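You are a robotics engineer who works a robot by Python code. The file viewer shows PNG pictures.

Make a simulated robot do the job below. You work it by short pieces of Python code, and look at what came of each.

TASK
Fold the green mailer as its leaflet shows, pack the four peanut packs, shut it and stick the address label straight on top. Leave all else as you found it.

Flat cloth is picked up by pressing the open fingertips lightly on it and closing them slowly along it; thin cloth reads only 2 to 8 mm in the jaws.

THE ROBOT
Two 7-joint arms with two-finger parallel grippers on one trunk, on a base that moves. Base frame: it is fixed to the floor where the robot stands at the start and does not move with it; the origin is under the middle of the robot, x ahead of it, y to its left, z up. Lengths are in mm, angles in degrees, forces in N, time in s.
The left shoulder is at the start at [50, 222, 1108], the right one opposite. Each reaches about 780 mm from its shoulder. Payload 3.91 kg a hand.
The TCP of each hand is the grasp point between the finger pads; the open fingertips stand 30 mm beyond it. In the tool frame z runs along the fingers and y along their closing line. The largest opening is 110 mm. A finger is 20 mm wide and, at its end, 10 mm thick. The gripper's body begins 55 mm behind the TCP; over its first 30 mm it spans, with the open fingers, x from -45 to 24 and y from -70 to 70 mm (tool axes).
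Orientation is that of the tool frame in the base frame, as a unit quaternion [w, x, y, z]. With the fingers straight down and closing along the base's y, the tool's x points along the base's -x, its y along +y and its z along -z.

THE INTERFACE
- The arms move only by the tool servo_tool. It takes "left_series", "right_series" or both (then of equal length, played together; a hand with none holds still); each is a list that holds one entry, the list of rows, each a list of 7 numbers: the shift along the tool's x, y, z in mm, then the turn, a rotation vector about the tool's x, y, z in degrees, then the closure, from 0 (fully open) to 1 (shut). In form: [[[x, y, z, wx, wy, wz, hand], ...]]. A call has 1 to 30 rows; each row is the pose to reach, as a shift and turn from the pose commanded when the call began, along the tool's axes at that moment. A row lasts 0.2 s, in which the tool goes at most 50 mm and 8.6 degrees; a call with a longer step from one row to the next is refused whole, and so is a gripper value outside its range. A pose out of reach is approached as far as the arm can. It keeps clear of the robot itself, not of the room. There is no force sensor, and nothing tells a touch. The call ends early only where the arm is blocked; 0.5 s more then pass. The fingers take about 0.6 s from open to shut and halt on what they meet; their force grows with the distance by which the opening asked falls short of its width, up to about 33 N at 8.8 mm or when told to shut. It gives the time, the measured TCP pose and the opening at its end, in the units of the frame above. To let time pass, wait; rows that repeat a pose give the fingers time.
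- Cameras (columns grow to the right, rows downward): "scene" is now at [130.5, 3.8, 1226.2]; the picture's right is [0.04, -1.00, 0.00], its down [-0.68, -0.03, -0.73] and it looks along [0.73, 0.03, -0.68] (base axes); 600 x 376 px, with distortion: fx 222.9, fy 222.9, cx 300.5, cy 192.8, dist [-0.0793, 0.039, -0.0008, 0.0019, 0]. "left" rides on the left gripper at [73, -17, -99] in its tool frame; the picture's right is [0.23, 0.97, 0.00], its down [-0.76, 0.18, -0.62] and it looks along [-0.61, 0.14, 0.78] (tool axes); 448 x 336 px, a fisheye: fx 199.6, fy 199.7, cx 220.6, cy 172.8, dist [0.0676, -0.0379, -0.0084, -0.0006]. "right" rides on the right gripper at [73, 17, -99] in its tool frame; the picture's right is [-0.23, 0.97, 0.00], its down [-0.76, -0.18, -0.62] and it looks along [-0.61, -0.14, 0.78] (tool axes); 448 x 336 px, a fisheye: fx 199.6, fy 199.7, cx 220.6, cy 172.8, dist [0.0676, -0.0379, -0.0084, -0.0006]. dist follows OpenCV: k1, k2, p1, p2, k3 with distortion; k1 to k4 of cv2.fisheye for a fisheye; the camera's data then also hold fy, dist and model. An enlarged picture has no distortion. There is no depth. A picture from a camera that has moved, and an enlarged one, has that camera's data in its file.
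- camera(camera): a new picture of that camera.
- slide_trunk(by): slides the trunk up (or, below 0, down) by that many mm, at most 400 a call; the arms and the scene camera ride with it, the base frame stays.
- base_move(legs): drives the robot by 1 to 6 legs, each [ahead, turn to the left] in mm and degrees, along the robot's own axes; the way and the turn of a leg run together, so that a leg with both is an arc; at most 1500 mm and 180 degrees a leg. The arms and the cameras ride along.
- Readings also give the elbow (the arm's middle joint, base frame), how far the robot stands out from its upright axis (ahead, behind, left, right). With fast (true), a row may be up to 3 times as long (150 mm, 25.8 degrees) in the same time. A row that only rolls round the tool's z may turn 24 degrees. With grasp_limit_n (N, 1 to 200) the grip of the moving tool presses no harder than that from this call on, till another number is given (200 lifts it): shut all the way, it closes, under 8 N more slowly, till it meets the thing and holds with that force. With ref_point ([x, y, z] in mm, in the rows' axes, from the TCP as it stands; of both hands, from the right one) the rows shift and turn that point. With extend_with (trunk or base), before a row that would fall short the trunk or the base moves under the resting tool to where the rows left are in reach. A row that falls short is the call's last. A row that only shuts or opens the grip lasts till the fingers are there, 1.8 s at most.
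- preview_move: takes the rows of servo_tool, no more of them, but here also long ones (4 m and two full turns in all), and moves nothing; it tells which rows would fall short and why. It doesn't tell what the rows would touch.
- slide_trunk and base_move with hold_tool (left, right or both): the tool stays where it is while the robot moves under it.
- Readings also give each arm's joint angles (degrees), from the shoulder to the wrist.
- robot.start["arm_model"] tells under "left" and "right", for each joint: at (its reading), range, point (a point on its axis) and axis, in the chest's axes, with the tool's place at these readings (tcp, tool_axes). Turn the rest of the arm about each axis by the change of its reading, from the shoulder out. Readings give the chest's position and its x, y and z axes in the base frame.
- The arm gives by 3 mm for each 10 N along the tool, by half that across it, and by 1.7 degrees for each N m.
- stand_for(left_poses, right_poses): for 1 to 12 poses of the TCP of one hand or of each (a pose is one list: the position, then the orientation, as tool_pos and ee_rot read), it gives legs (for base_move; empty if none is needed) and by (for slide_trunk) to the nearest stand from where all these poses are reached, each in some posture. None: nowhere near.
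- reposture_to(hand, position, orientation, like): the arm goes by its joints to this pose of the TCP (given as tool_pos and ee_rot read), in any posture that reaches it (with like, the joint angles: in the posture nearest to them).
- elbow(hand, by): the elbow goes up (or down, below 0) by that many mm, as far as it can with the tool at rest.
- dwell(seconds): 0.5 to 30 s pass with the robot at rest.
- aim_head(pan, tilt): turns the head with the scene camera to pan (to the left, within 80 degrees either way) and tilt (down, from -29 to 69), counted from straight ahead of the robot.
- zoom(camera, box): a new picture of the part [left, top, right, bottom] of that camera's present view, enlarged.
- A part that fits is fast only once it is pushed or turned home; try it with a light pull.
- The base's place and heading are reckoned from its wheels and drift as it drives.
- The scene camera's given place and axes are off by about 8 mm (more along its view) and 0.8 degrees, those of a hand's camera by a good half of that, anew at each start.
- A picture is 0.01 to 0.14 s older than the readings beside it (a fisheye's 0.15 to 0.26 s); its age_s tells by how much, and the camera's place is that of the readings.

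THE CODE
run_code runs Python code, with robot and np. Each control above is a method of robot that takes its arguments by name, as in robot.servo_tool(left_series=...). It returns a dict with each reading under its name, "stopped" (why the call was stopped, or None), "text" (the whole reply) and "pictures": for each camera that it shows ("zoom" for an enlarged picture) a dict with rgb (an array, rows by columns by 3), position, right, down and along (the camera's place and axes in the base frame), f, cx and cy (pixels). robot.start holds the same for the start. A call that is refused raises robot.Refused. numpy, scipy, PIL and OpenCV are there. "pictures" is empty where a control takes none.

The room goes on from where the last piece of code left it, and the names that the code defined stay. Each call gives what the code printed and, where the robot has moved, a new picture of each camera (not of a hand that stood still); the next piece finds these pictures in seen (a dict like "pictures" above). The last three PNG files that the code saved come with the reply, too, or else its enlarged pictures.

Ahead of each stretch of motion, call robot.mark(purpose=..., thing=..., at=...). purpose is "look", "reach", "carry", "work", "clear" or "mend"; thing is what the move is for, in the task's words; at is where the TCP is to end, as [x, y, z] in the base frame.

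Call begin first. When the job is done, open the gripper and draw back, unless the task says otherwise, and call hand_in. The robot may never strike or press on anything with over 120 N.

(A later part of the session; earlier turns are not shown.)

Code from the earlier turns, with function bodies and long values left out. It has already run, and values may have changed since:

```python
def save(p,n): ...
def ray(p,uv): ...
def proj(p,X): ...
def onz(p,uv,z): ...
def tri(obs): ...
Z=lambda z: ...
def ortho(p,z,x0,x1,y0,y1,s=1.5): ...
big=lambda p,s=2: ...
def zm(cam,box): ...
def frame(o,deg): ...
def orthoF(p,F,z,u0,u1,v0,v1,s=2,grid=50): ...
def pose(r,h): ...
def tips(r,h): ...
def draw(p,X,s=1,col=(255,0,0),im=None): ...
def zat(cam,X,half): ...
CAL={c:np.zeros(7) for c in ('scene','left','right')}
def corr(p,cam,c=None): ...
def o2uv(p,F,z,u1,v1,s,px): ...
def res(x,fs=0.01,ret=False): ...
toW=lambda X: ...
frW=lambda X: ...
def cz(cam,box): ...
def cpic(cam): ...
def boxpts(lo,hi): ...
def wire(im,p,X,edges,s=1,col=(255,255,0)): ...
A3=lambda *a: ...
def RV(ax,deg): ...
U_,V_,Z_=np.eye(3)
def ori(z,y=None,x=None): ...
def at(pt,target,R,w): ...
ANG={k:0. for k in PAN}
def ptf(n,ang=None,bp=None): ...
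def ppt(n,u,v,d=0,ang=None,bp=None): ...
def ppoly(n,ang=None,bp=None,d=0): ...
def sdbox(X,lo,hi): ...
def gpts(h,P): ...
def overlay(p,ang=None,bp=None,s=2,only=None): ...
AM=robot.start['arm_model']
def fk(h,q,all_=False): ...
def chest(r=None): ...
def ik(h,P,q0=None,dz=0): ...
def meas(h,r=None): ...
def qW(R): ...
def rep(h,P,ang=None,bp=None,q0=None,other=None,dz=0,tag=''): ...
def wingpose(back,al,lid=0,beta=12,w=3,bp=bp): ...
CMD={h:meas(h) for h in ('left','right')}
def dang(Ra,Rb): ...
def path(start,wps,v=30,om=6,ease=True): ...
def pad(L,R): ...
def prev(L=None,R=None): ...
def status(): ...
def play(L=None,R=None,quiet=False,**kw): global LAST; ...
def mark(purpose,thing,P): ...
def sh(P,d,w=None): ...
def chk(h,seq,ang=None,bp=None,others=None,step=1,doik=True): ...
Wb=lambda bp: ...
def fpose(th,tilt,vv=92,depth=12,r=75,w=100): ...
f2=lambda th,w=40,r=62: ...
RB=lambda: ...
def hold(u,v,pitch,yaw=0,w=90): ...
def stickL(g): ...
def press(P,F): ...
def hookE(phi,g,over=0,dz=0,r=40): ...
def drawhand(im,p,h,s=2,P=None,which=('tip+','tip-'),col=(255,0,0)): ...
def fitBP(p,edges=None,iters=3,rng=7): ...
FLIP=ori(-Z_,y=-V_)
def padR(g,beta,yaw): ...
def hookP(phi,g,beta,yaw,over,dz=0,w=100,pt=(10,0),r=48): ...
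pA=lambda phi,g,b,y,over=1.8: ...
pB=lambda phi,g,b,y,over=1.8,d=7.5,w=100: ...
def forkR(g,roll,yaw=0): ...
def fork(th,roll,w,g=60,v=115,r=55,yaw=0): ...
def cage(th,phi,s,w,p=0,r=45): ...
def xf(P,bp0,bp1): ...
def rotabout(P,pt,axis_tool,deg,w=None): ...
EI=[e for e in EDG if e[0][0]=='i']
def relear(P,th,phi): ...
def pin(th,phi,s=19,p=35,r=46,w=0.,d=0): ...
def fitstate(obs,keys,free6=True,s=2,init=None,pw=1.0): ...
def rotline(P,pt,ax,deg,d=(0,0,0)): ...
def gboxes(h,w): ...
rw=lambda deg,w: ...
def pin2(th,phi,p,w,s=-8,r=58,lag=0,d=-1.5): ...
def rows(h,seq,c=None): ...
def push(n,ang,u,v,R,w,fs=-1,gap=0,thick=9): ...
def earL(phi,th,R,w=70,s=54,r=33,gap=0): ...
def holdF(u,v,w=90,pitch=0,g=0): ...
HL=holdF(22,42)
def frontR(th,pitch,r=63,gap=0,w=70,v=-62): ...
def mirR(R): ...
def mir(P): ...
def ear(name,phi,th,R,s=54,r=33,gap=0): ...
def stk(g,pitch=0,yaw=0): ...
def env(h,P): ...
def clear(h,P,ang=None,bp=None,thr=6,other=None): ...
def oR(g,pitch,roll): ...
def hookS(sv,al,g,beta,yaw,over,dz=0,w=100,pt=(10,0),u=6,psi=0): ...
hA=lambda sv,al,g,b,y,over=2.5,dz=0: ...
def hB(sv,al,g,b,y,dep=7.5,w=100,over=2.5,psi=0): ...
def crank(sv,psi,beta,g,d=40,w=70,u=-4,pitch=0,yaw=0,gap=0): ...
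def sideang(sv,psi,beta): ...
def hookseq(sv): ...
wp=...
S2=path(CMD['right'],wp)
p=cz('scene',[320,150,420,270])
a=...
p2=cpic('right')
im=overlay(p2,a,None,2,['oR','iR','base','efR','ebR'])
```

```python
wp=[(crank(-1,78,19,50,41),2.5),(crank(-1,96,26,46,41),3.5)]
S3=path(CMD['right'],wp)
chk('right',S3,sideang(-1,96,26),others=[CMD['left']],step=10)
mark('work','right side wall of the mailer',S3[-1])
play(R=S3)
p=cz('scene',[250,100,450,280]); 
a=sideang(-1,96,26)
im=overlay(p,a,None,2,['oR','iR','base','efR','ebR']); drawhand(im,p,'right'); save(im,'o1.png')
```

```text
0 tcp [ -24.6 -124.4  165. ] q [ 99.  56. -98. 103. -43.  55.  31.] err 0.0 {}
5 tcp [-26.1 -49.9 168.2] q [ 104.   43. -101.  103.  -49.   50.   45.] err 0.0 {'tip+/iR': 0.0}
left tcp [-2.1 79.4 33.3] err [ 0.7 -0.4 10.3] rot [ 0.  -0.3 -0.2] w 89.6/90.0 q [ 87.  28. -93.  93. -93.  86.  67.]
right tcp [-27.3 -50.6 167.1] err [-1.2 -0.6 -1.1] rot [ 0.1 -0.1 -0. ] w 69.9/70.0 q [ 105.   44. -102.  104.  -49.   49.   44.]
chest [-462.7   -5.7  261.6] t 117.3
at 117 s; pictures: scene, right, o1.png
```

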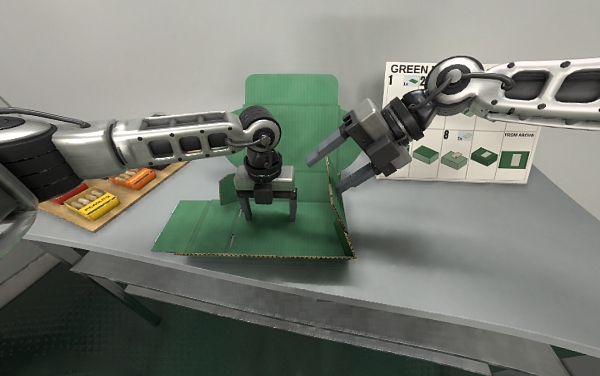

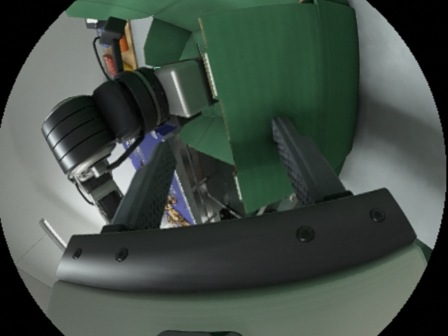

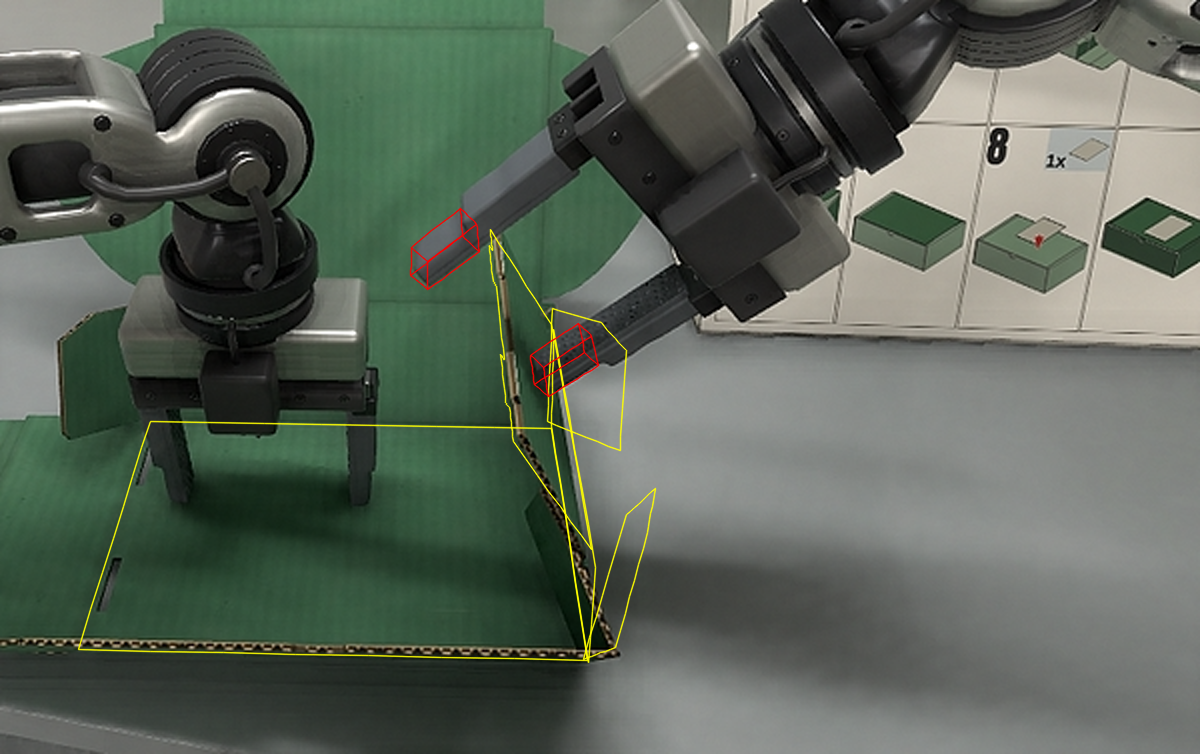

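```python
HR=holdF(22,-40)
RE=padR(40,15,0)
EFL=[(0,64,13,48),(25,76,0,47),(55,76,0,44),(85,70,0,38),(110,63,0,35),(135,58,0,33)]
EP=[ear('efL',ph,th,RE,54,r,g) for ph,th,g,r in EFL]
Rrel=[(crank(-1,82,14,49,54),2),(crank(-1,64,6,50,70),2),(crank(-1,58,4,46,90),1.5)]
Pm=at((0,0,30),ppt('base',10,-105,150),mirR(padR(22,0,0)),85)
Rw=Rrel+[(Pm,3),(sh(HR,(0,0,75)),3),(sh(HR,(0,0,8)),2.5),(press(HR,33),1.5)]
SR=path(CMD['right'],Rw)
L1=sh(HL,(-8,4,45),80); L2=at((0,0,30),A3(-95,165,110),padR(22,6,0),35); L3=sh(EP[0],-EP[0][1][:,2]*45+A3(-6,0,0))
SL=[CMD['left']]*4+path(CMD['left'],[(L1,2),(L2,3.5),(L3,3.5),(EP[0],2.5)])
SL,SR=pad(SL,SR); print(len(SL),len(SR))
aa=sideang(-1,44,2)
chk('left',SL,aa,others=SR,step=2); print()
chk('right',SR[5:],aa,others=SL[5:],step=2); print()
q=None
for (ph,th,g,r),P in zip(EFL,EP): q=rep('left',P,{'efL':ph,'front':th},None,q,HR,tag=str(ph))
```

```text
18 18
0 tcp [-2.8 79.8 23. ] q [ 86.  27. -93.  93. -94.  85.  67.] err 0.0 {'tip+/base': -6.4, 'tip-/base': -6.4, 'tip+/table': -7.0, 'tip-/table': -7.0}
2 tcp [-2.8 79.8 23. ] q [ 86.  27. -93.  93. -94.  85.  67.] err 0.0 {'tip+/base': -6.4, 'tip-/base': -6.4, 'tip+/table': -7.0, 'tip-/table': -7.0}
4 tcp [-5.  80.9 46.9] q [ 88.  28. -92.  94. -92.  87.  68.] err 0.0 {}
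6 tcp [-23.9  95.9  97.9] q [ 92.  34. -88. 101. -87.  90.  69.] err 0.0 {}
8 tcp [-79.3 155.7 133.8] q [ 91.  58. -81. 121. -80.  81.  64.] err 0.0 {}
10 tcp [-130.2  210.7  128. ] q [ 88.  84. -81. 133. -73.  67.  46.] err 0.0 {}
12 tcp [-170.1  254.    94.6] q [ 86. 104. -93. 136. -63.  54.  16.] err 0.0 {}
14 tcp [-162.4  238.3   64.5] q [ 83. 100. -97. 135. -68.  47.  17.] err 0.0 {}
16 tcp [-156.1  227.    55.7] q [ 82.  96. -98. 135. -71.  44.  20.] err 0.0 {}
17 tcp [-156.1  227.    55.7] q [ 82.  96. -98. 135. -71.  44.  20.] err 0.0 {}

0 tcp [ -23.8 -168.7  196.4] q [106.  60. -99. 100. -42.  65.  31.] err 0.0 {}
2 tcp [ -19.3 -139.4  192.6] q [ 111.   51. -103.  100.  -49.   66.   41.] err 0.0 {}
4 tcp [-11.  -76.1 178.1] q [ 116.   33. -107.   95.  -57.   68.   54.] err 0.0 {}
6 tcp [ -3.5 -20.8 140.3] q [ 115.   14. -112.   85.  -61.   73.   61.] err 0.0 {}
8 tcp [-1.  -2.8 92.6] q [ 111.    7. -116.   81.  -64.   72.   64.] err 0.0 {}
10 tcp [-1.  -2.8 45. ] q [ 107.    5. -119.   81.  -67.   67.   65.] err 0.0 {}
12 tcp [-1.  -2.8 23.1] q [ 105.    5. -120.   80.  -69.   65.   65.] err 0.0 {'tip+/base': -4.2, 'tip-/base': -4.2, 'tip+/table': -6.9, 'tip-/table': -6.9}

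0 tcp [-156.1  227.    55.7] q [  85.   96. -102.  135.  -71.   45.   20.] err 0.0 {}
25 tcp [-113.2  228.4   71.9] q [ 88.  89. -99. 128. -67.  48.  21.] err 0.0 {'tip+/efL': 0.6, 'tip-/efL': 3.2}
55 tcp [-86.8 215.8  75.3] q [ 89.  83. -99. 124. -68.  47.  24.] err 0.0 {'tip+/efL': 1.0}
85 tcp [-74.6 188.5  77.5] q [ 89.  78. -99. 123. -71.  46.  31.] err 0.0 {'tip+/efL': 0.3}
110 tcp [-78.3 166.3  79.6] q [ 90.  75. -99. 125. -75.  44.  37.] err 0.0 {'tip+/efL': -0.1}
135 tcp [-88.5 144.6  76.4] q [  90.   72. -100.  128.  -81.   42.   45.] err 0.0 {'tip+/efL': 0.0, 'tip-/efL': 4.3}
at 117 s; pictures: none, as the robot has not moved
```

```python
print(AM['left']['range'])
for i in range(5,len(SL)): 
    c=clear('left',SL[i],aa,thr=10,other=SR[i]); 
    if c: print(i,c)
mark('reach','front left ear of the mailer (right hand holds the floor)',SL[-1])
play(L=SL,R=SR)
ANG.update(sideang(-1,44,2))
p=cz('scene',[140,110,450,305]); save(overlay(p),'o1.png')
```

```text
[[-66.0, 170.0], [-23.0, 147.0], [-147.0, 147.0], [2.0, 144.0], [-164.0, 164.0], [-115.0, 115.0], [-172.0, 172.0]]
15 {'tip+/efL': 9.0, 'tip-/efL': 10.0}
16 {'tip+/efL': 9.0, 'tip-/efL': 10.0}
17 {'tip+/efL': 9.0, 'tip-/efL': 10.0}
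left tcp [-156.6  227.2   54.4] err [-0.5  0.3 -1.3] rot [-0.1 -0.2 -0.1] w 0.0/0.0 q [ 70.  97. -88. 135. -70.  42.  18.]
right tcp [ 1.  -1.9 34.6] err [ 2.   0.8 11.5] rot [-0.1 -0.2 -0. ] w 89.8/90.0 q [ 104.    6. -118.   80.  -70.   67.   66.]
chest [-461.7   -4.9  262.7] t 122.1
at 122 s; pictures: scene, right, left, o1.png
```

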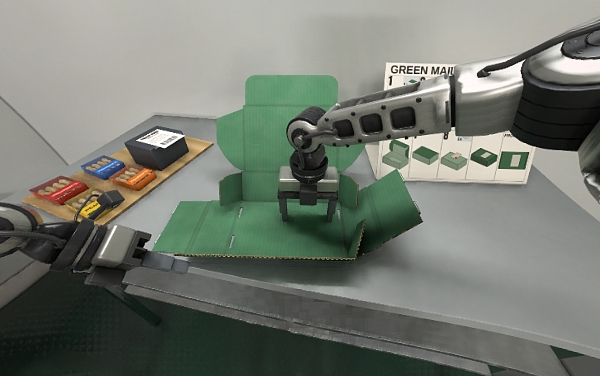

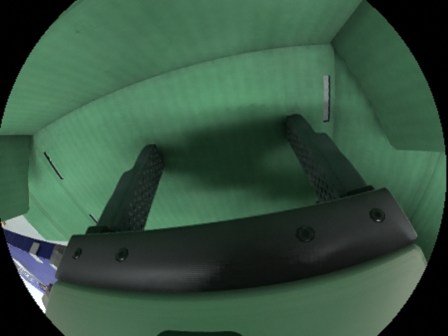

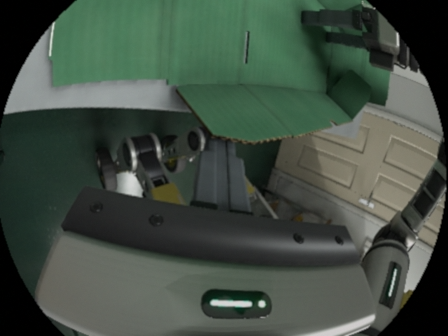

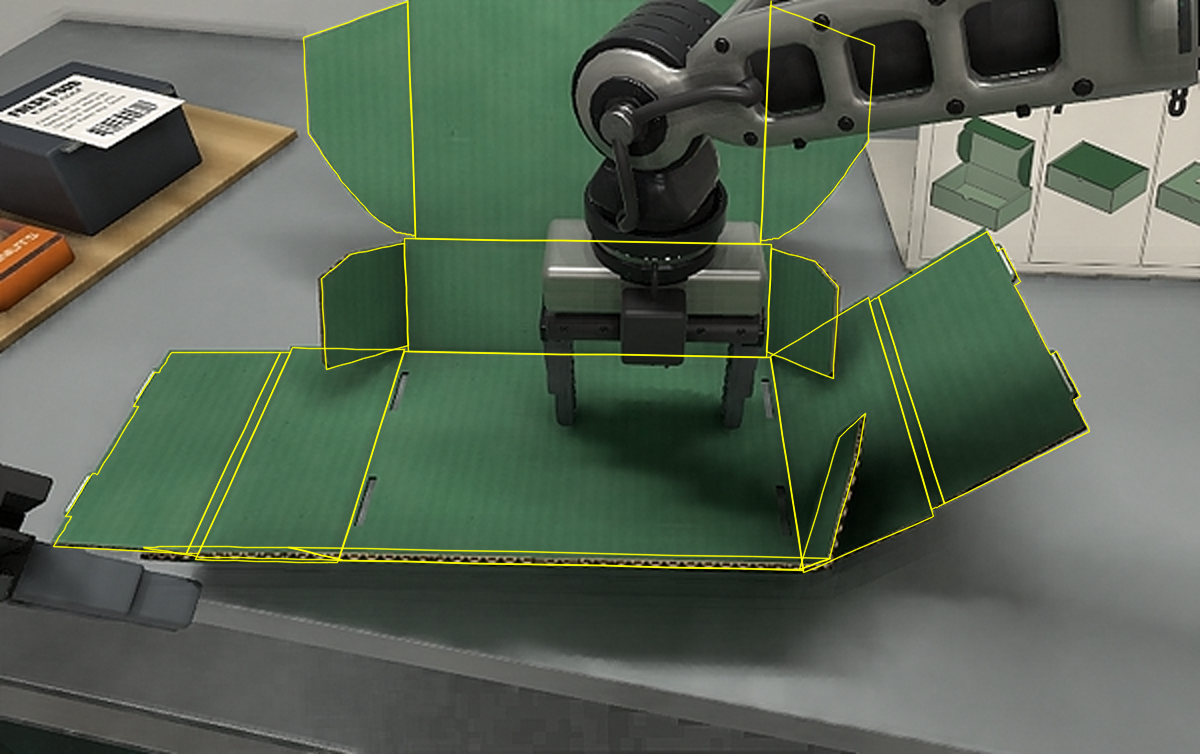

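```python
SL=path(CMD['left'],[(EP[1],2.5),(EP[2],2),(EP[3],2),(EP[4],2),(EP[5],2.5)])
mark('work','front left ear of the mailer',SL[-1])
play(L=SL)
p=cz('scene',[140,150,340,290]); im=overlay(p,{'efL':135,'front':58},None,2,['front','efL','base','oL','iL']); drawhand(im,p,'left'); save(im,'o1.png')
```

```text
left tcp [-89.6 144.9  77. ] err [-1.1  0.3  0.6] rot [-0.1 -0.2 -0.1] w 0.0/0.0 q [ 78.  73. -87. 129. -84.  45.  45.]
right tcp [ 1.  -1.9 34.6] err [ 2.   0.8 11.5] rot [-0.1 -0.2 -0. ] w 89.8/90.0 q [ 104.    6. -118.   80.  -70.   67.   66.]
chest [-461.7   -4.9  262.9] t 124.8
at 125 s; pictures: scene, left, o1.png
```

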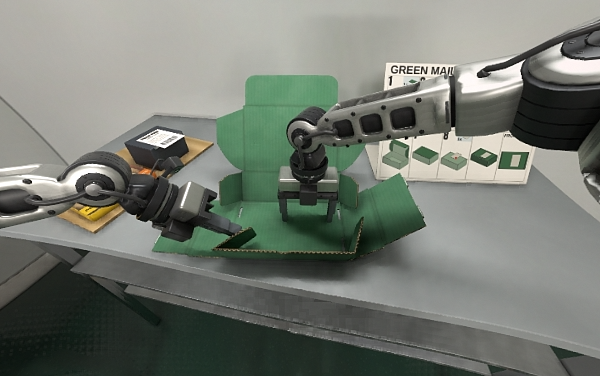

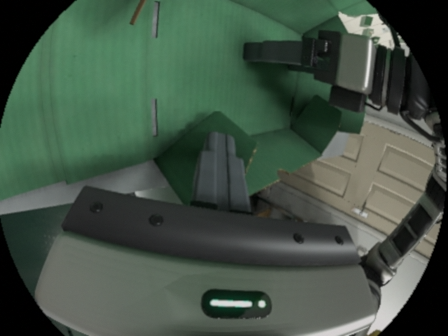

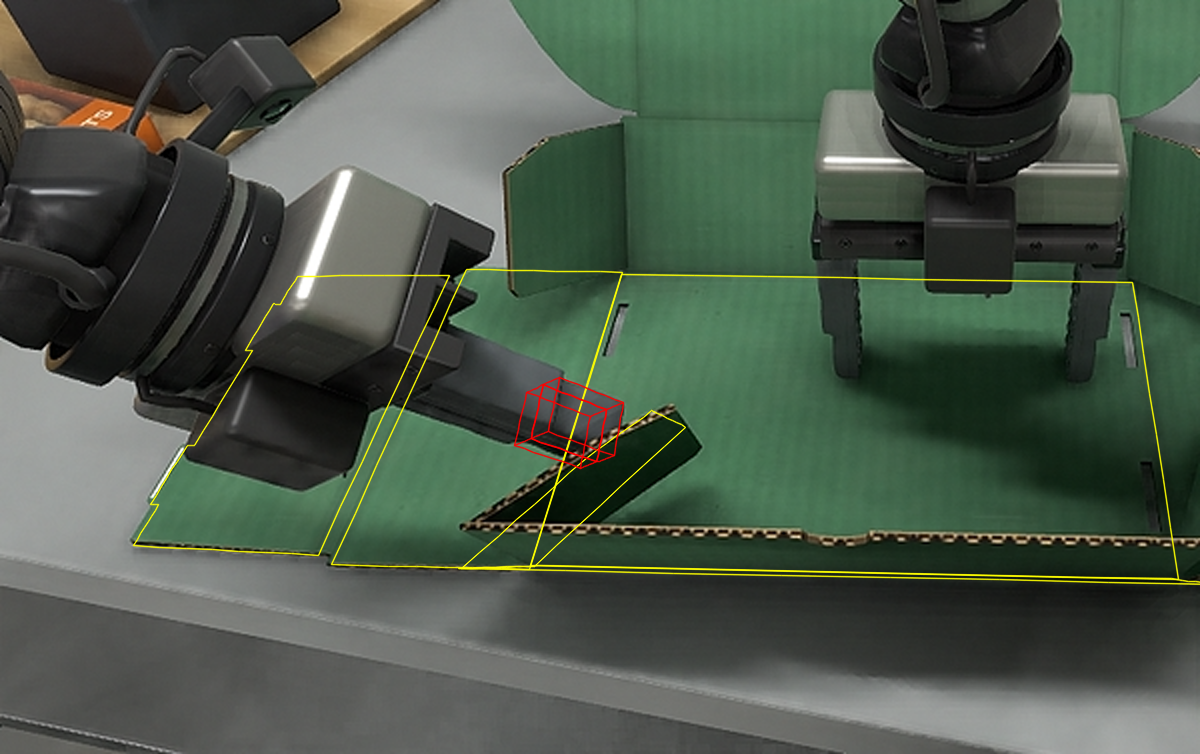

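```python
import linecache
ks=[k for k in linecache.cache if not k.endswith('.py')]
print(ks[-18:])
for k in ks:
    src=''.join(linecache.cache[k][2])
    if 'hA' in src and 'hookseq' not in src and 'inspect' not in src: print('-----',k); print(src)
```

```text
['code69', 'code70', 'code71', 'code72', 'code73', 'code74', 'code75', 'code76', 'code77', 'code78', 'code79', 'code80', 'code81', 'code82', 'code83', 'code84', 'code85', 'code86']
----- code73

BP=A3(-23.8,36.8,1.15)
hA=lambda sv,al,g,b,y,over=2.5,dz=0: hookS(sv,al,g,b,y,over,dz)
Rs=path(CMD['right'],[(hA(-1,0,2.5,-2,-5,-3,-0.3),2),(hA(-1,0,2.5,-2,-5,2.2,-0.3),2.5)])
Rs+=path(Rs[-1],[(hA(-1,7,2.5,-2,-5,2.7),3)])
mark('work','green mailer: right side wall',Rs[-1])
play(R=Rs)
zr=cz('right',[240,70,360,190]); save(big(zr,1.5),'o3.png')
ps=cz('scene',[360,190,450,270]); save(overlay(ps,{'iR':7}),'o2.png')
at 125 s; pictures: none, as the robot has not moved
```

```python
H0=hookS(1,0,2.5,-2,-5,-7,4)
o1=ear('efL',105,70,RE,54,36,3); o2=sh(ear('efL',78,66,padR(30,10,-1),54,40,6),(6,22,4),15)
SL=path(CMD['left'],[(o1,1.5),(o2,2),(sh(H0,(-12,0,28),92),4),(H0,2.5)])
ANG.update(efL=72,front=63)
chk('left',SL[2:],None,others=[CMD['right']],step=1)
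mark('reach','left side wall of the mailer',H0)
play(L=SL)
BP1=fitBP(cz('scene',[140,125,450,305]),EI,rng=8)
ps=cz('scene',[110,130,330,290]); save(drawhand(overlay(ps),ps,'left'),'o2.png')
zr=cpic('left'); save(drawhand(overlay(zr),zr,'left'),'o3.png')
```

```text
0 tcp [-73.2 198.2  82.2] q [ 80.  77. -86. 123. -75.  53.  35.] err 0.0 {'tip+/efL': -5.3, 'tip-/efL': 2.9, 'fin+/efL': 6.0}
1 tcp [-75.2 217.5  87.4] q [ 82.  77. -85. 122. -75.  61.  37.] err 0.0 {}
2 tcp [-73.7 232.5  86.6] q [ 84.  76. -85. 120. -77.  68.  39.] err 0.0 {}
3 tcp [-68.5 247.2  83.1] q [ 86.  73. -86. 117. -80.  76.  40.] err 0.0 {}
4 tcp [-61.2 260.1  77.6] q [ 88.  68. -88. 114. -84.  83.  42.] err 0.0 {}
5 tcp [-53.6 269.3  71.2] q [ 89.  65. -89. 110. -86.  87.  42.] err 0.0 {}
6 tcp [-47.6 272.7  64.5] q [ 89.  63. -90. 108. -88.  89.  42.] err 0.0 {}
7 tcp [-42.6 272.7  54.8] q [ 88.  62. -91. 107. -89.  88.  41.] err 0.0 {}
8 tcp [-38.  272.7  43.3] q [ 87.  61. -91. 106. -90.  86.  41.] err 0.0 {}
9 tcp [-35.6 272.7  36.5] q [ 86.  61. -92. 105. -90.  85.  40.] err 0.0 {'tip+/oL': 5.5, 'tip-/iL': 5.9, 'tip-/table': 3.6}
left tcp [-35.6 271.7  37. ] err [-0.  -1.   0.5] rot [-0.2 -0.4 -0. ] w 99.6/100.0 q [ 86.  61. -91. 105. -90.  85.  40.]
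right tcp [ 1.1 -1.9 34.6] err [ 2.1  0.8 11.5] rot [-0.1 -0.2 -0. ] w 89.8/90.0 q [ 104.    6. -118.   80.  -70.   67.   66.]
chest [-461.7   -5.   262.7] t 127.5
fit [-26.4  37.5   0.3] n 34 rms 0.13
at 128 s; pictures: scene, left, o2.png, o3.png
```

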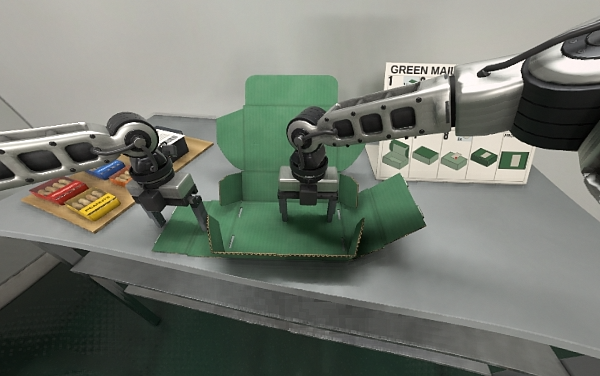

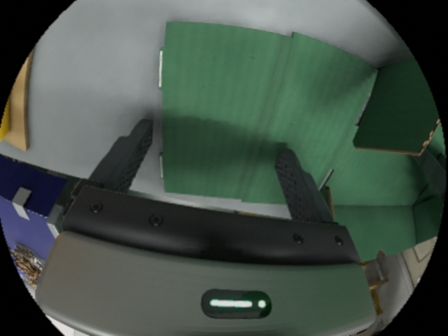

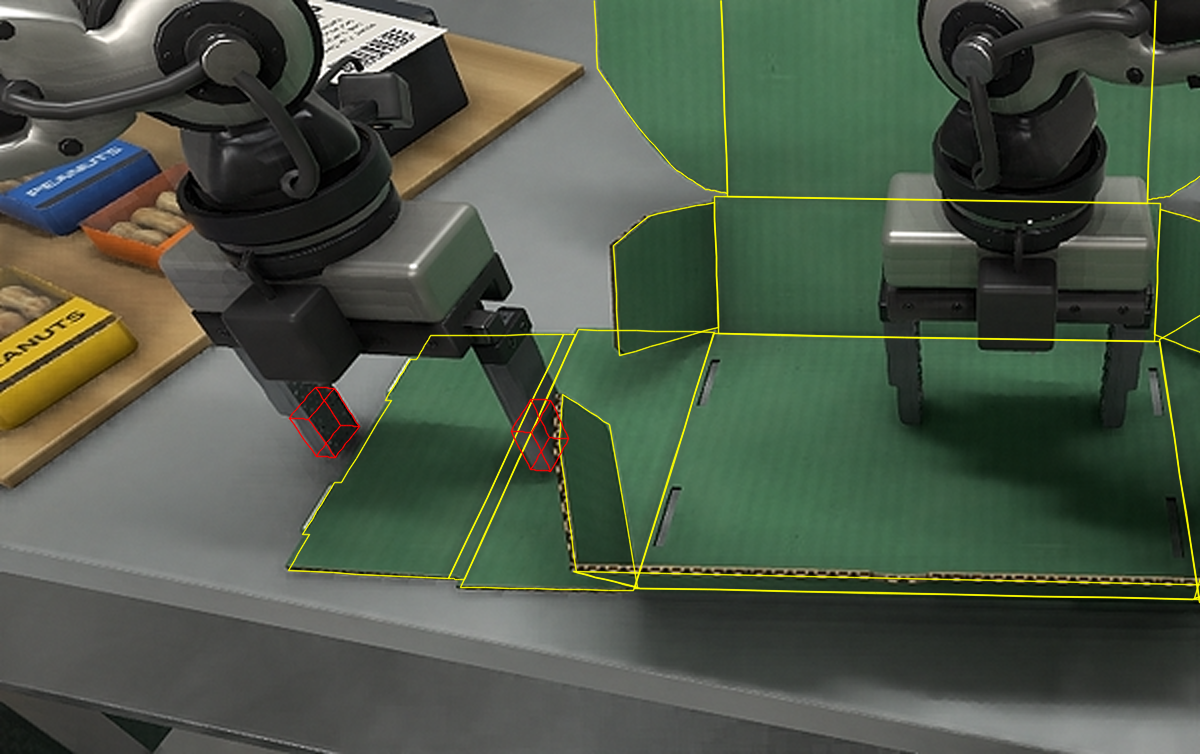

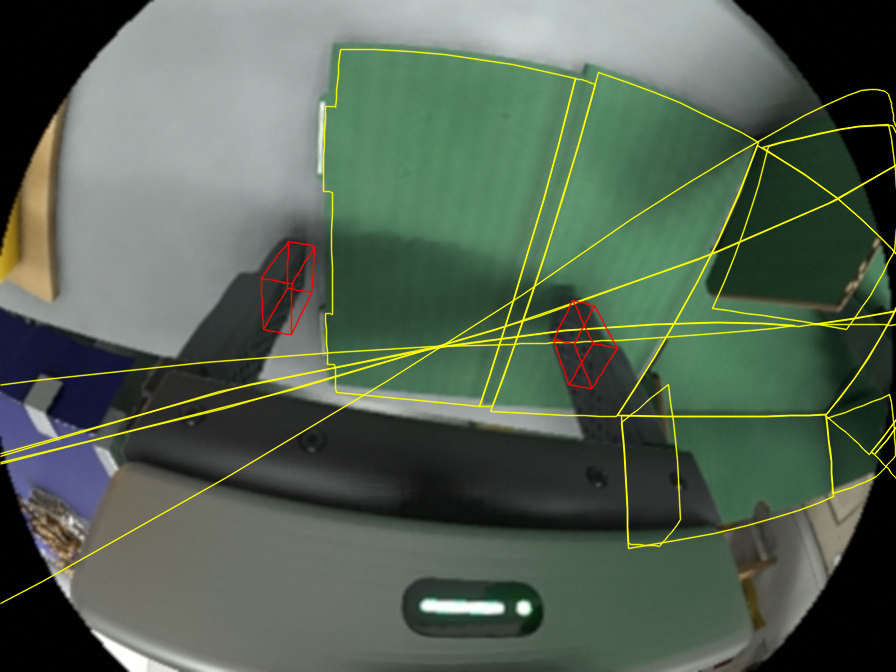

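```python
zr=cz('left',[105,80,205,180]); save(big(zr,2),'o1.png'); im=drawhand(overlay(zr,only=['iL']),zr,'left'); save(im,'o2.png')
print(CAL)
```

```text
{'scene': array([-1.1, -3.5, -7.6,  0.6, -0.1, -0.3,  0. ]), 'left': array([ 0.4, -1.6, -4. , -0.2,  0.4, -0.1, -0. ]), 'right': array([-0.7, -0.7, 15. ,  0.1,  0.1,  0.1,  0. ])}
at 128 s; pictures: o1.png, o2.png
```

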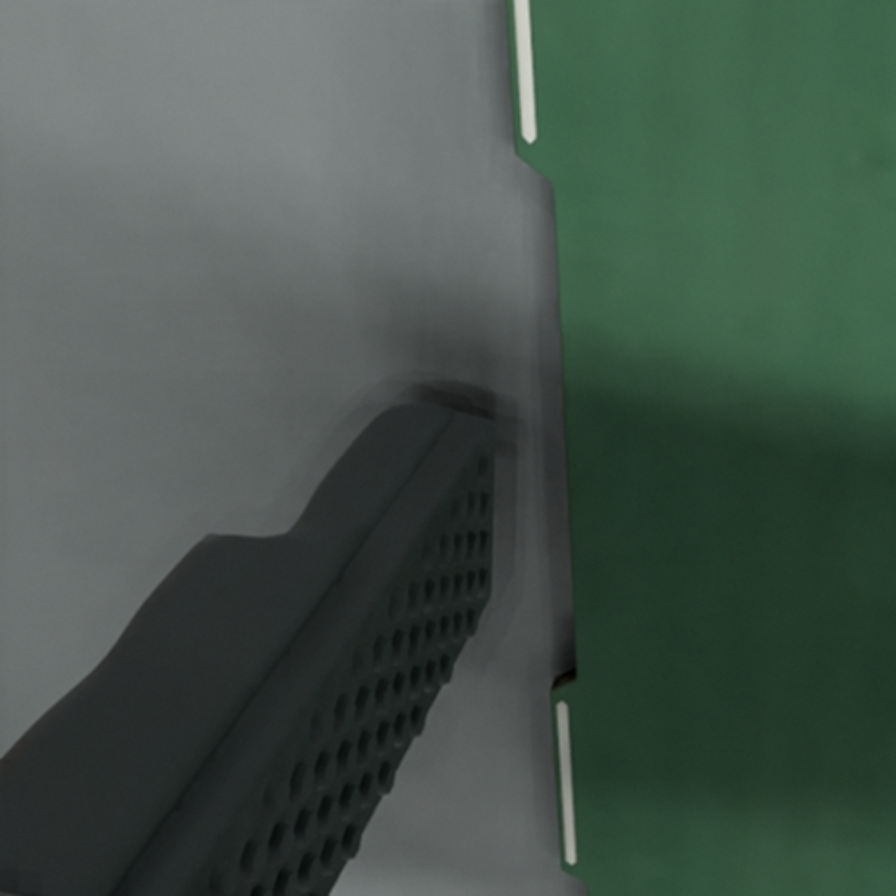

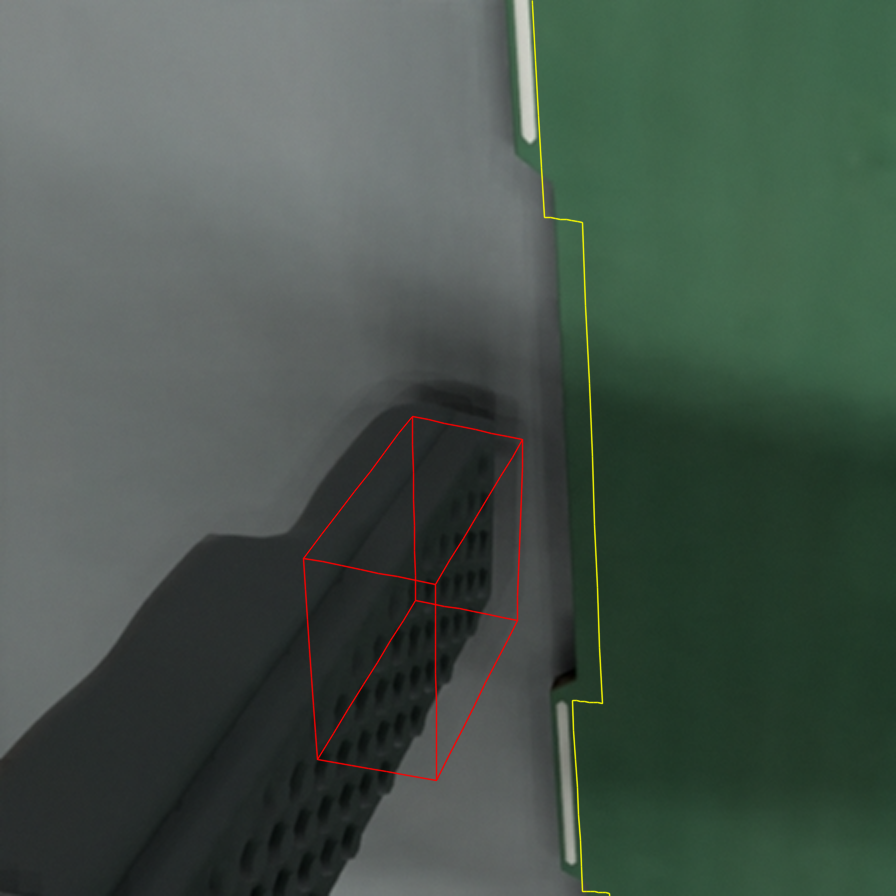

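```python
Ls=path(CMD['left'],[(hA(1,0,2.5,-2,-5,-3,-0.8),2),(hA(1,0,2.5,-2,-5,2.2,-0.8),2.5)])
Ls+=path(Ls[-1],[(hA(1,7,2.5,-2,-5,2.7),3)])
mark('work','left side wall of the mailer',Ls[-1])
play(L=Ls)
zr=cz('left',[105,60,225,200]); save(big(zr,1.5),'o3.png')
ps=cz('scene',[130,190,240,270]); save(overlay(ps,{'iL':7}),'o2.png')
```

```text
left tcp [-34.7 266.7  39.9] err [ 0.7  4.  -1.1] rot [0.5 0.  0.4] w 101.0/100.0 q [ 86.  60. -91. 105. -90.  86.  42.]
right tcp [ 1.1 -1.9 34.6] err [ 2.1  0.8 11.5] rot [-0.1 -0.2 -0. ] w 89.8/90.0 q [ 105.    6. -118.   81.  -70.   67.   66.]
chest [-461.8   -4.4  262.6] t 129.4
at 129 s; pictures: scene, left, o3.png, o2.png
```

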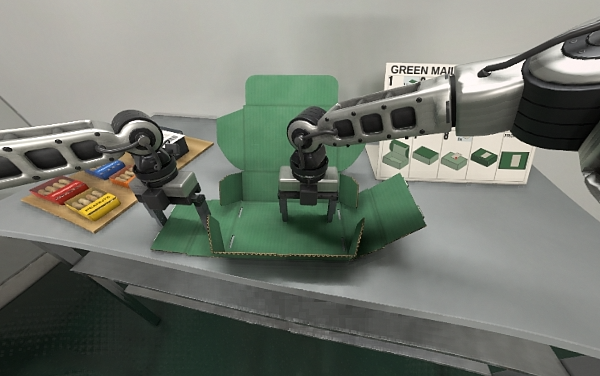

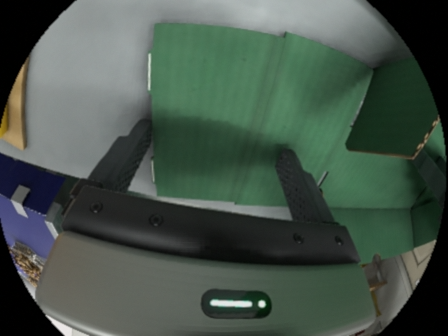

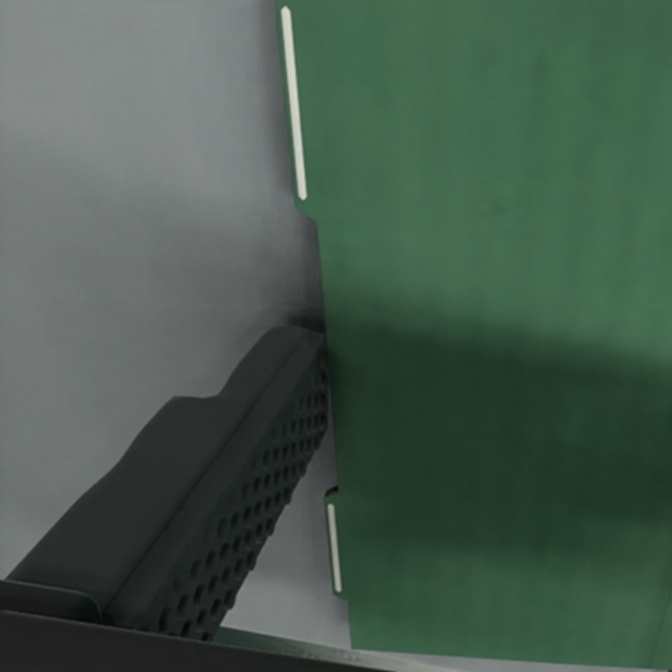

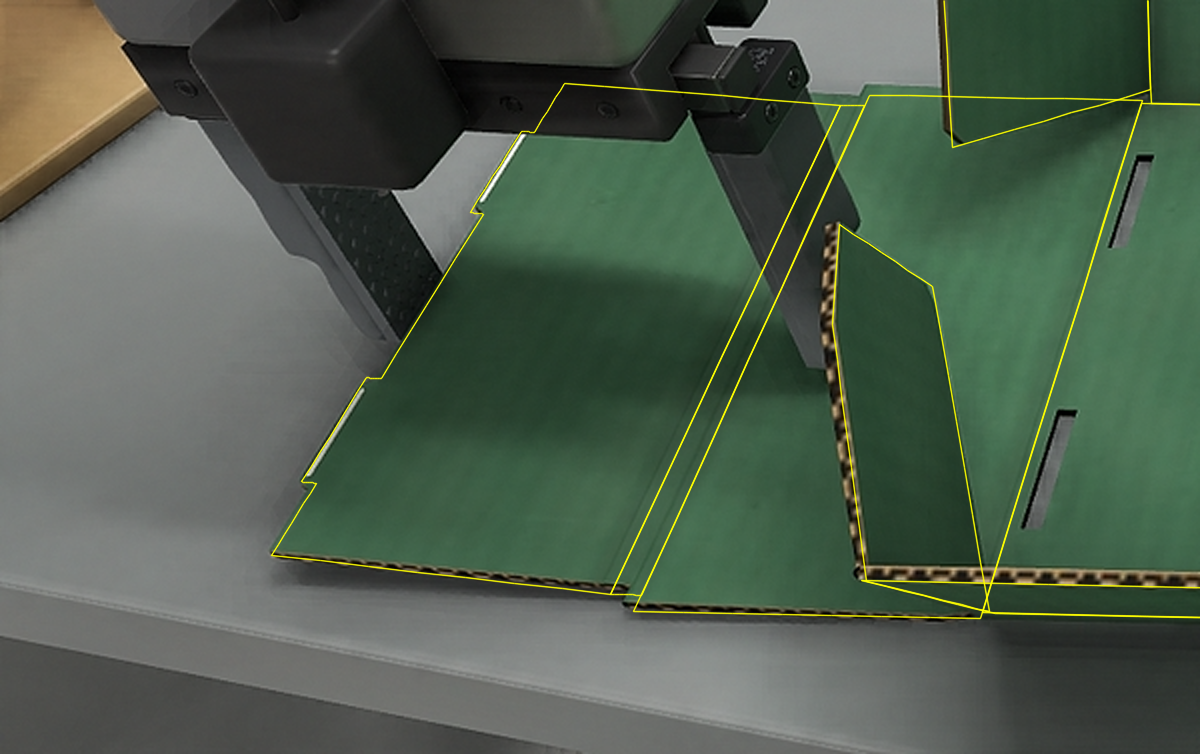

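```python
wp=[(hA(1,9,2,8,-6,1.8),2),(hA(1,10,1.5,25,-6,1.5),3),(hA(1,10,1.5,25,0,1.5),1.5),(hB(1,10.5,4,25,7,over=1.5),1.5),(hB(1,13.5,14,22,7,over=1.8,psi=1.5),2),(hB(1,19,26,18,5,over=2,psi=3),2)]
S1=path(CMD['left'],wp)
chk('left',S1,{'iL':8},others=[CMD['right']],step=3)
mark('work','left side wall of the mailer',S1[-1])
play(L=S1)
ps=cz('scene',[110,170,250,275]); save(overlay(ps,sideang(1,3,15)),'o2.png')
```

```text
0 tcp [-38.2 263.2  41. ] q [ 86.  62. -91. 109. -93.  83.  43.] err 0.0 {'tip-/iL': -3.1}
3 tcp [-48.3 264.1  37.7] q [  82.   73.  -91.  126. -114.   69.   53.] err 0.0 {'tip+/oL': 4.5, 'tip-/iL': -2.4, 'tip-/table': 4.5}
6 tcp [-42.8 261.9  37.1] q [  81.   71.  -91.  127. -120.   70.   65.] err 0.0 {'tip+/oL': 4.8, 'tip-/iL': -3.0, 'tip-/table': 3.4}
9 tcp [-42.6 266.7  53.9] q [  81.   77.  -89.  125. -107.   62.   57.] err 0.0 {'tip-/iL': -1.4}
11 tcp [-45.  272.5  70.4] q [ 81.  82. -86. 119. -85.  56.  37.] err 0.0 {'tip-/iL': 3.9}
left tcp [-44.3 276.7  71.7] err [0.6 4.1 1.3] rot [ 0.5 -0.1  0.1] w 100.5/100.0 q [ 81.  82. -86. 118. -85.  56.  36.]
right tcp [ 1.  -2.1 34.6] err [ 2.   0.6 11.5] rot [-0.1 -0.2  0.1] w 89.8/90.0 q [ 104.    6. -118.   81.  -70.   67.   66.]
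chest [-461.6   -5.5  265. ] t 132.2
at 132 s; pictures: scene, left, o2.png
```

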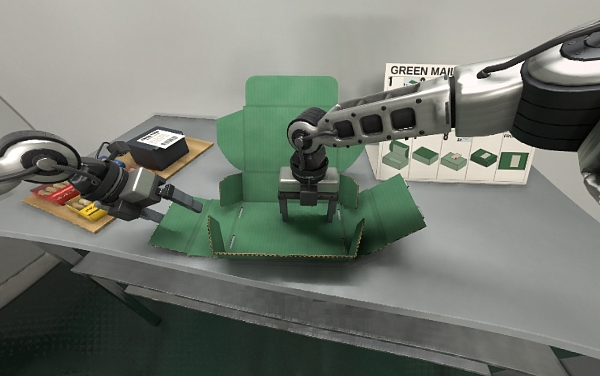

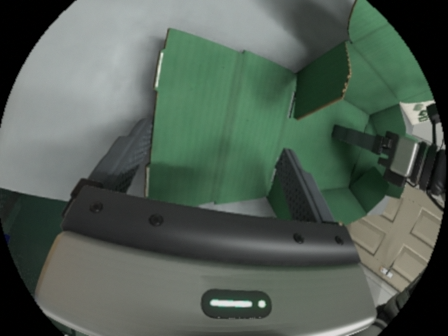

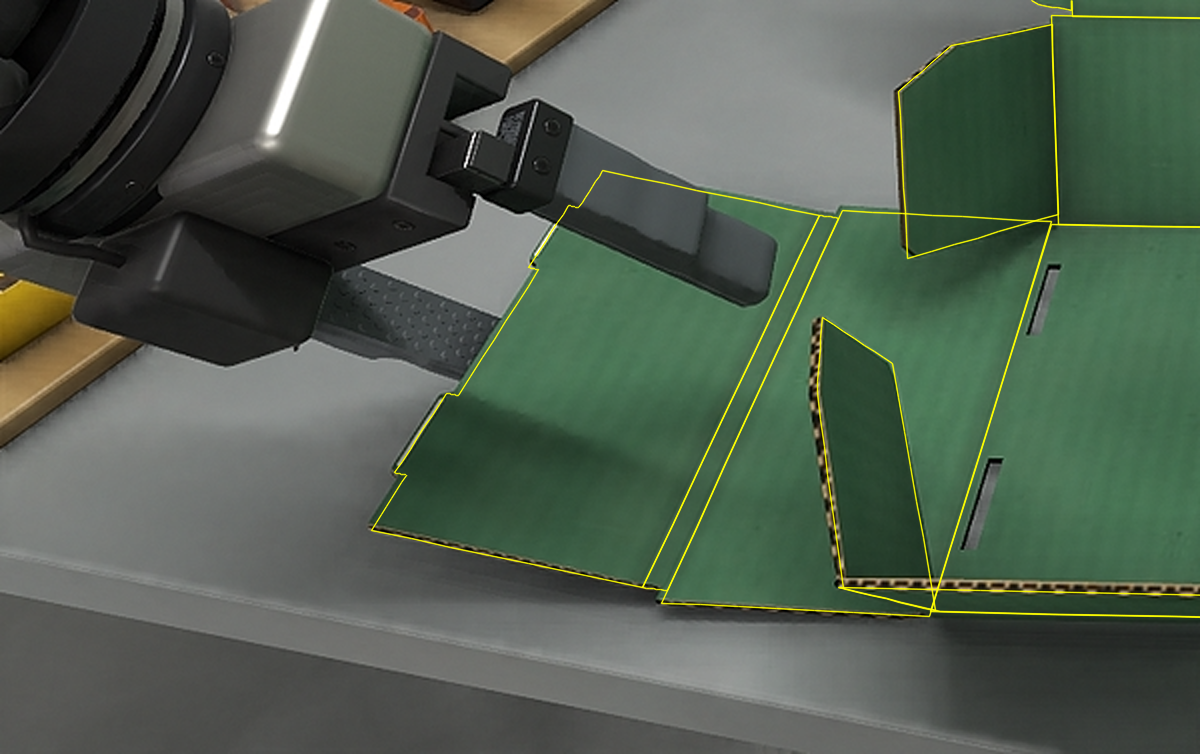

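```python
def pR(g,pitch=0): return RB()@RV(U_,-g)@RV(V_,-pitch)@FLIP
def crk(sv,psi,beta,g,d=42,w=60,u=-14,pitch=0,gap=0,fs=-1):
    P=push('iL',{'oL':psi,'sL':beta/2,'iL':beta/2},u,204.5+d,pR(g,pitch),w,fs,gap)
    return P if sv>0 else mir(P)
W4=[((5,17),hB(1,22,41,12,3,13,92,psi=5),2.5),((9,17),crank(1,9,17,55,52,80,-9,5),2.5),((15,19),crk(1,15,19,56,43,66,-12,4),2),((40,15),crk(1,40,15,49,42,55,-13,6),3),((62,15),crk(1,62,15,28,42,45,-14,9),3),((79,16),crk(1,79,16,3,42,32,-14,12),3.5),((88,16),crk(1,88,16,-13,42,14,-14,12),3)]
q=None
for a,P,n in W4: q=rep('left',P,sideang(1,*a),None,q,CMD['right'],tag=str(a))
PIN=sh(crk(1,88,16,-14,42,3,-14,12),(0,0,0),0)
rep('left',PIN,{**sideang(1,88,16),'back':92,'front':92,'efL':90,'ebL':90},None,q,CMD['right'])
print(clear('left',PIN,{**sideang(1,88,16),'back':92,'front':92,'efL':90,'ebL':90},thr=25,other=CMD['right']))
S4=path(CMD['left'],[(P,n) for a,P,n in W4]); print(len(S4)); prev(L=S4)
```

```text
(5, 17) tcp [-42.7 282.5  77.6] q [ 77.  82. -84. 107. -58.  57.  12.] err 0.0 {'tip-/iL': -2.3}
(9, 17) tcp [-42.5 288.5  85.6] q [ 72.  79. -83.  94. -38.  67.  -2.] err 0.0 {'tip-/iL': -3.0, 'fin-/iL': 3.9}
(15, 19) tcp [-42.8 280.6  90.7] q [ 73.  79. -83.  96. -37.  65.   3.] err 0.0 {'tip-/iL': -0.0, 'fin-/iL': -0.0}
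(40, 15) tcp [-44.3 251.7 129.6] q [ 80.  79. -81. 105. -49.  64.  20.] err 0.0 {'tip-/iL': 0.7}
(62, 15) tcp [-45.8 202.1 152.8] q [ 92.  69. -82. 116. -73.  72.  50.] err 0.0 {'tip-/iL': 0.8}
(79, 16) tcp [-46.5 157.  155.1] q [102.  49. -88. 118. -89.  89.  71.] err 0.0 {'tip-/iL': 0.4, 'fin-/iL': 4.1}
(88, 16) tcp [-46.1 138.5 151.8] q [105.  36. -94. 114. -91. 100.  76.] err 0.0 {'tip-/iL': 0.1, 'fin-/iL': 0.5, 'hand': 18.0}
 tcp [-46.2 143.3 152.8] q [105.  36. -94. 114. -91. 101.  76.] err 0.0 {'tip+/iL': -1.5, 'tip-/iL': -1.5, 'fin+/iL': -1.5, 'fin-/iL': -1.5, 'hand': 21.3}
{'cam/tuck': 13.4, 'tip+/iL': -1.5, 'tip-/iL': -1.5, 'fin+/iL': -1.5, 'fin-/iL': -1.5, 'hand': 21.3}
20
PREVIEW every row is in reach
at 132 s; pictures: scene
```

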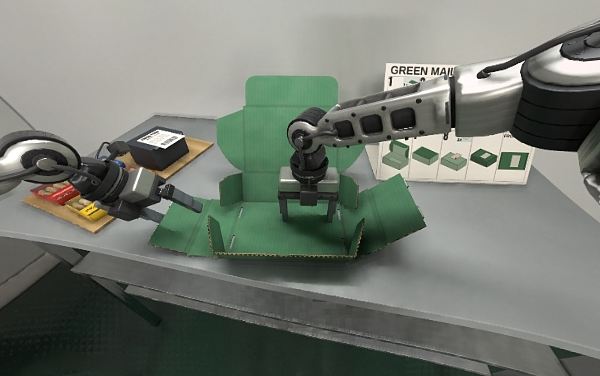

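```python
W4[-2]=((79,15),crk(1,79,15,6,42,32,-14,12),3.2); W4[-1]=((88,13),crk(1,88,13,-9.5,42,16,-14,12),3)
S4=path(CMD['left'],[(P,n) for a,P,n in W4])
mark('work','left side wall of the mailer',S4[-1])
play(L=S4)
ps=cz('scene',[140,110,400,290]); a={**sideang(1,88,13),'efL':87,'ebL':87}; save(drawhand(overlay(ps,a),ps,'left'),'o2.png')
```

```text
left tcp [-47.1 142.6 152.4] err [-0.9  1.1 -0.5] rot [ 0.  -0.3  0.4] w 16.3/16.0 q [107.  39. -95. 115. -90.  96.  75.]
right tcp [ 1.  -2.1 34.6] err [ 2.   0.6 11.5] rot [-0.1 -0.2  0.1] w 89.8/90.0 q [ 105.    6. -119.   81.  -70.   67.   65.]
chest [-460.7   -6.1  262. ] t 137.1
at 137 s; pictures: scene, left, o2.png
```

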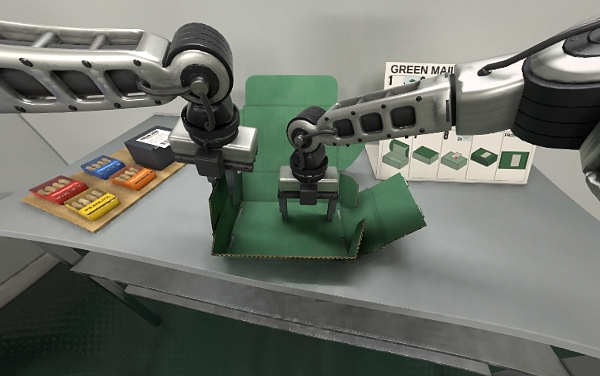

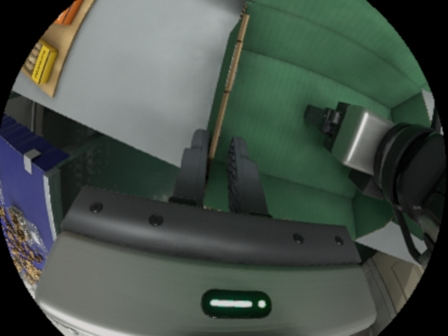

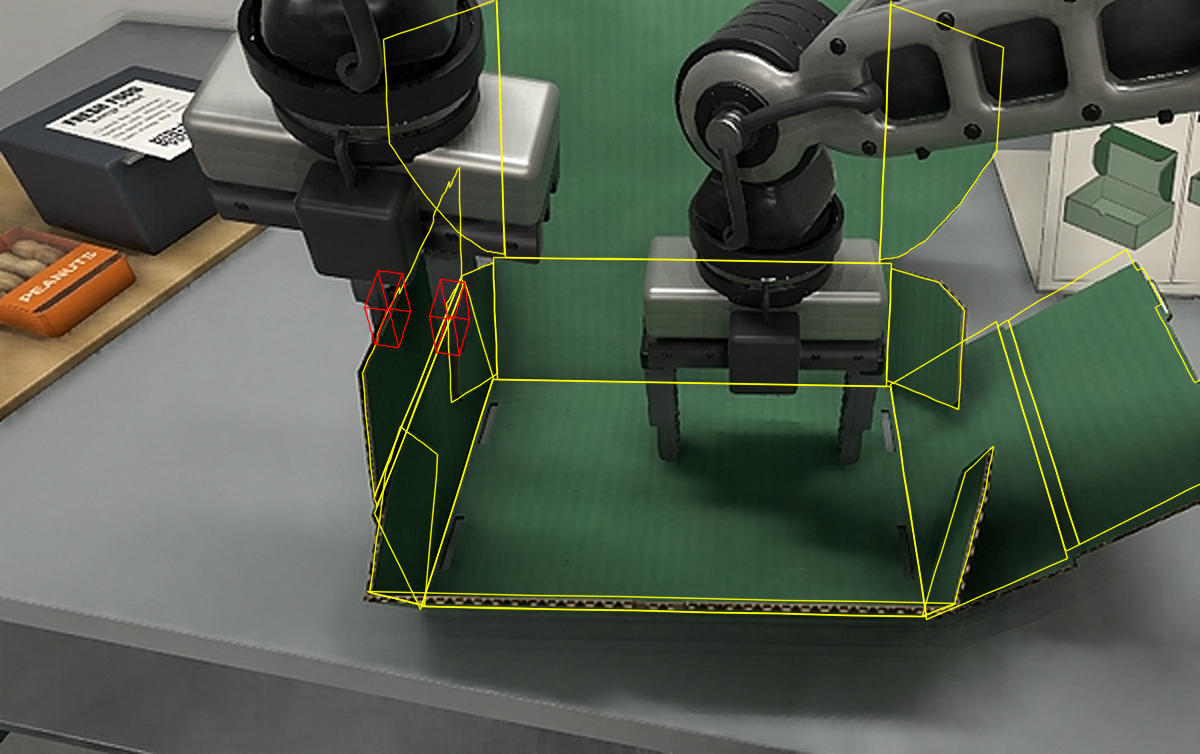

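```python
ANG.update(sideang(1,88,13)); ANG.update(efL=87,ebL=87)
pz=cz('scene',[325,165,435,275]); save(big(pz,2),'o1.png'); save(overlay(pz),'o2.png')
```

```text
at 137 s; pictures: o1.png, o2.png
```

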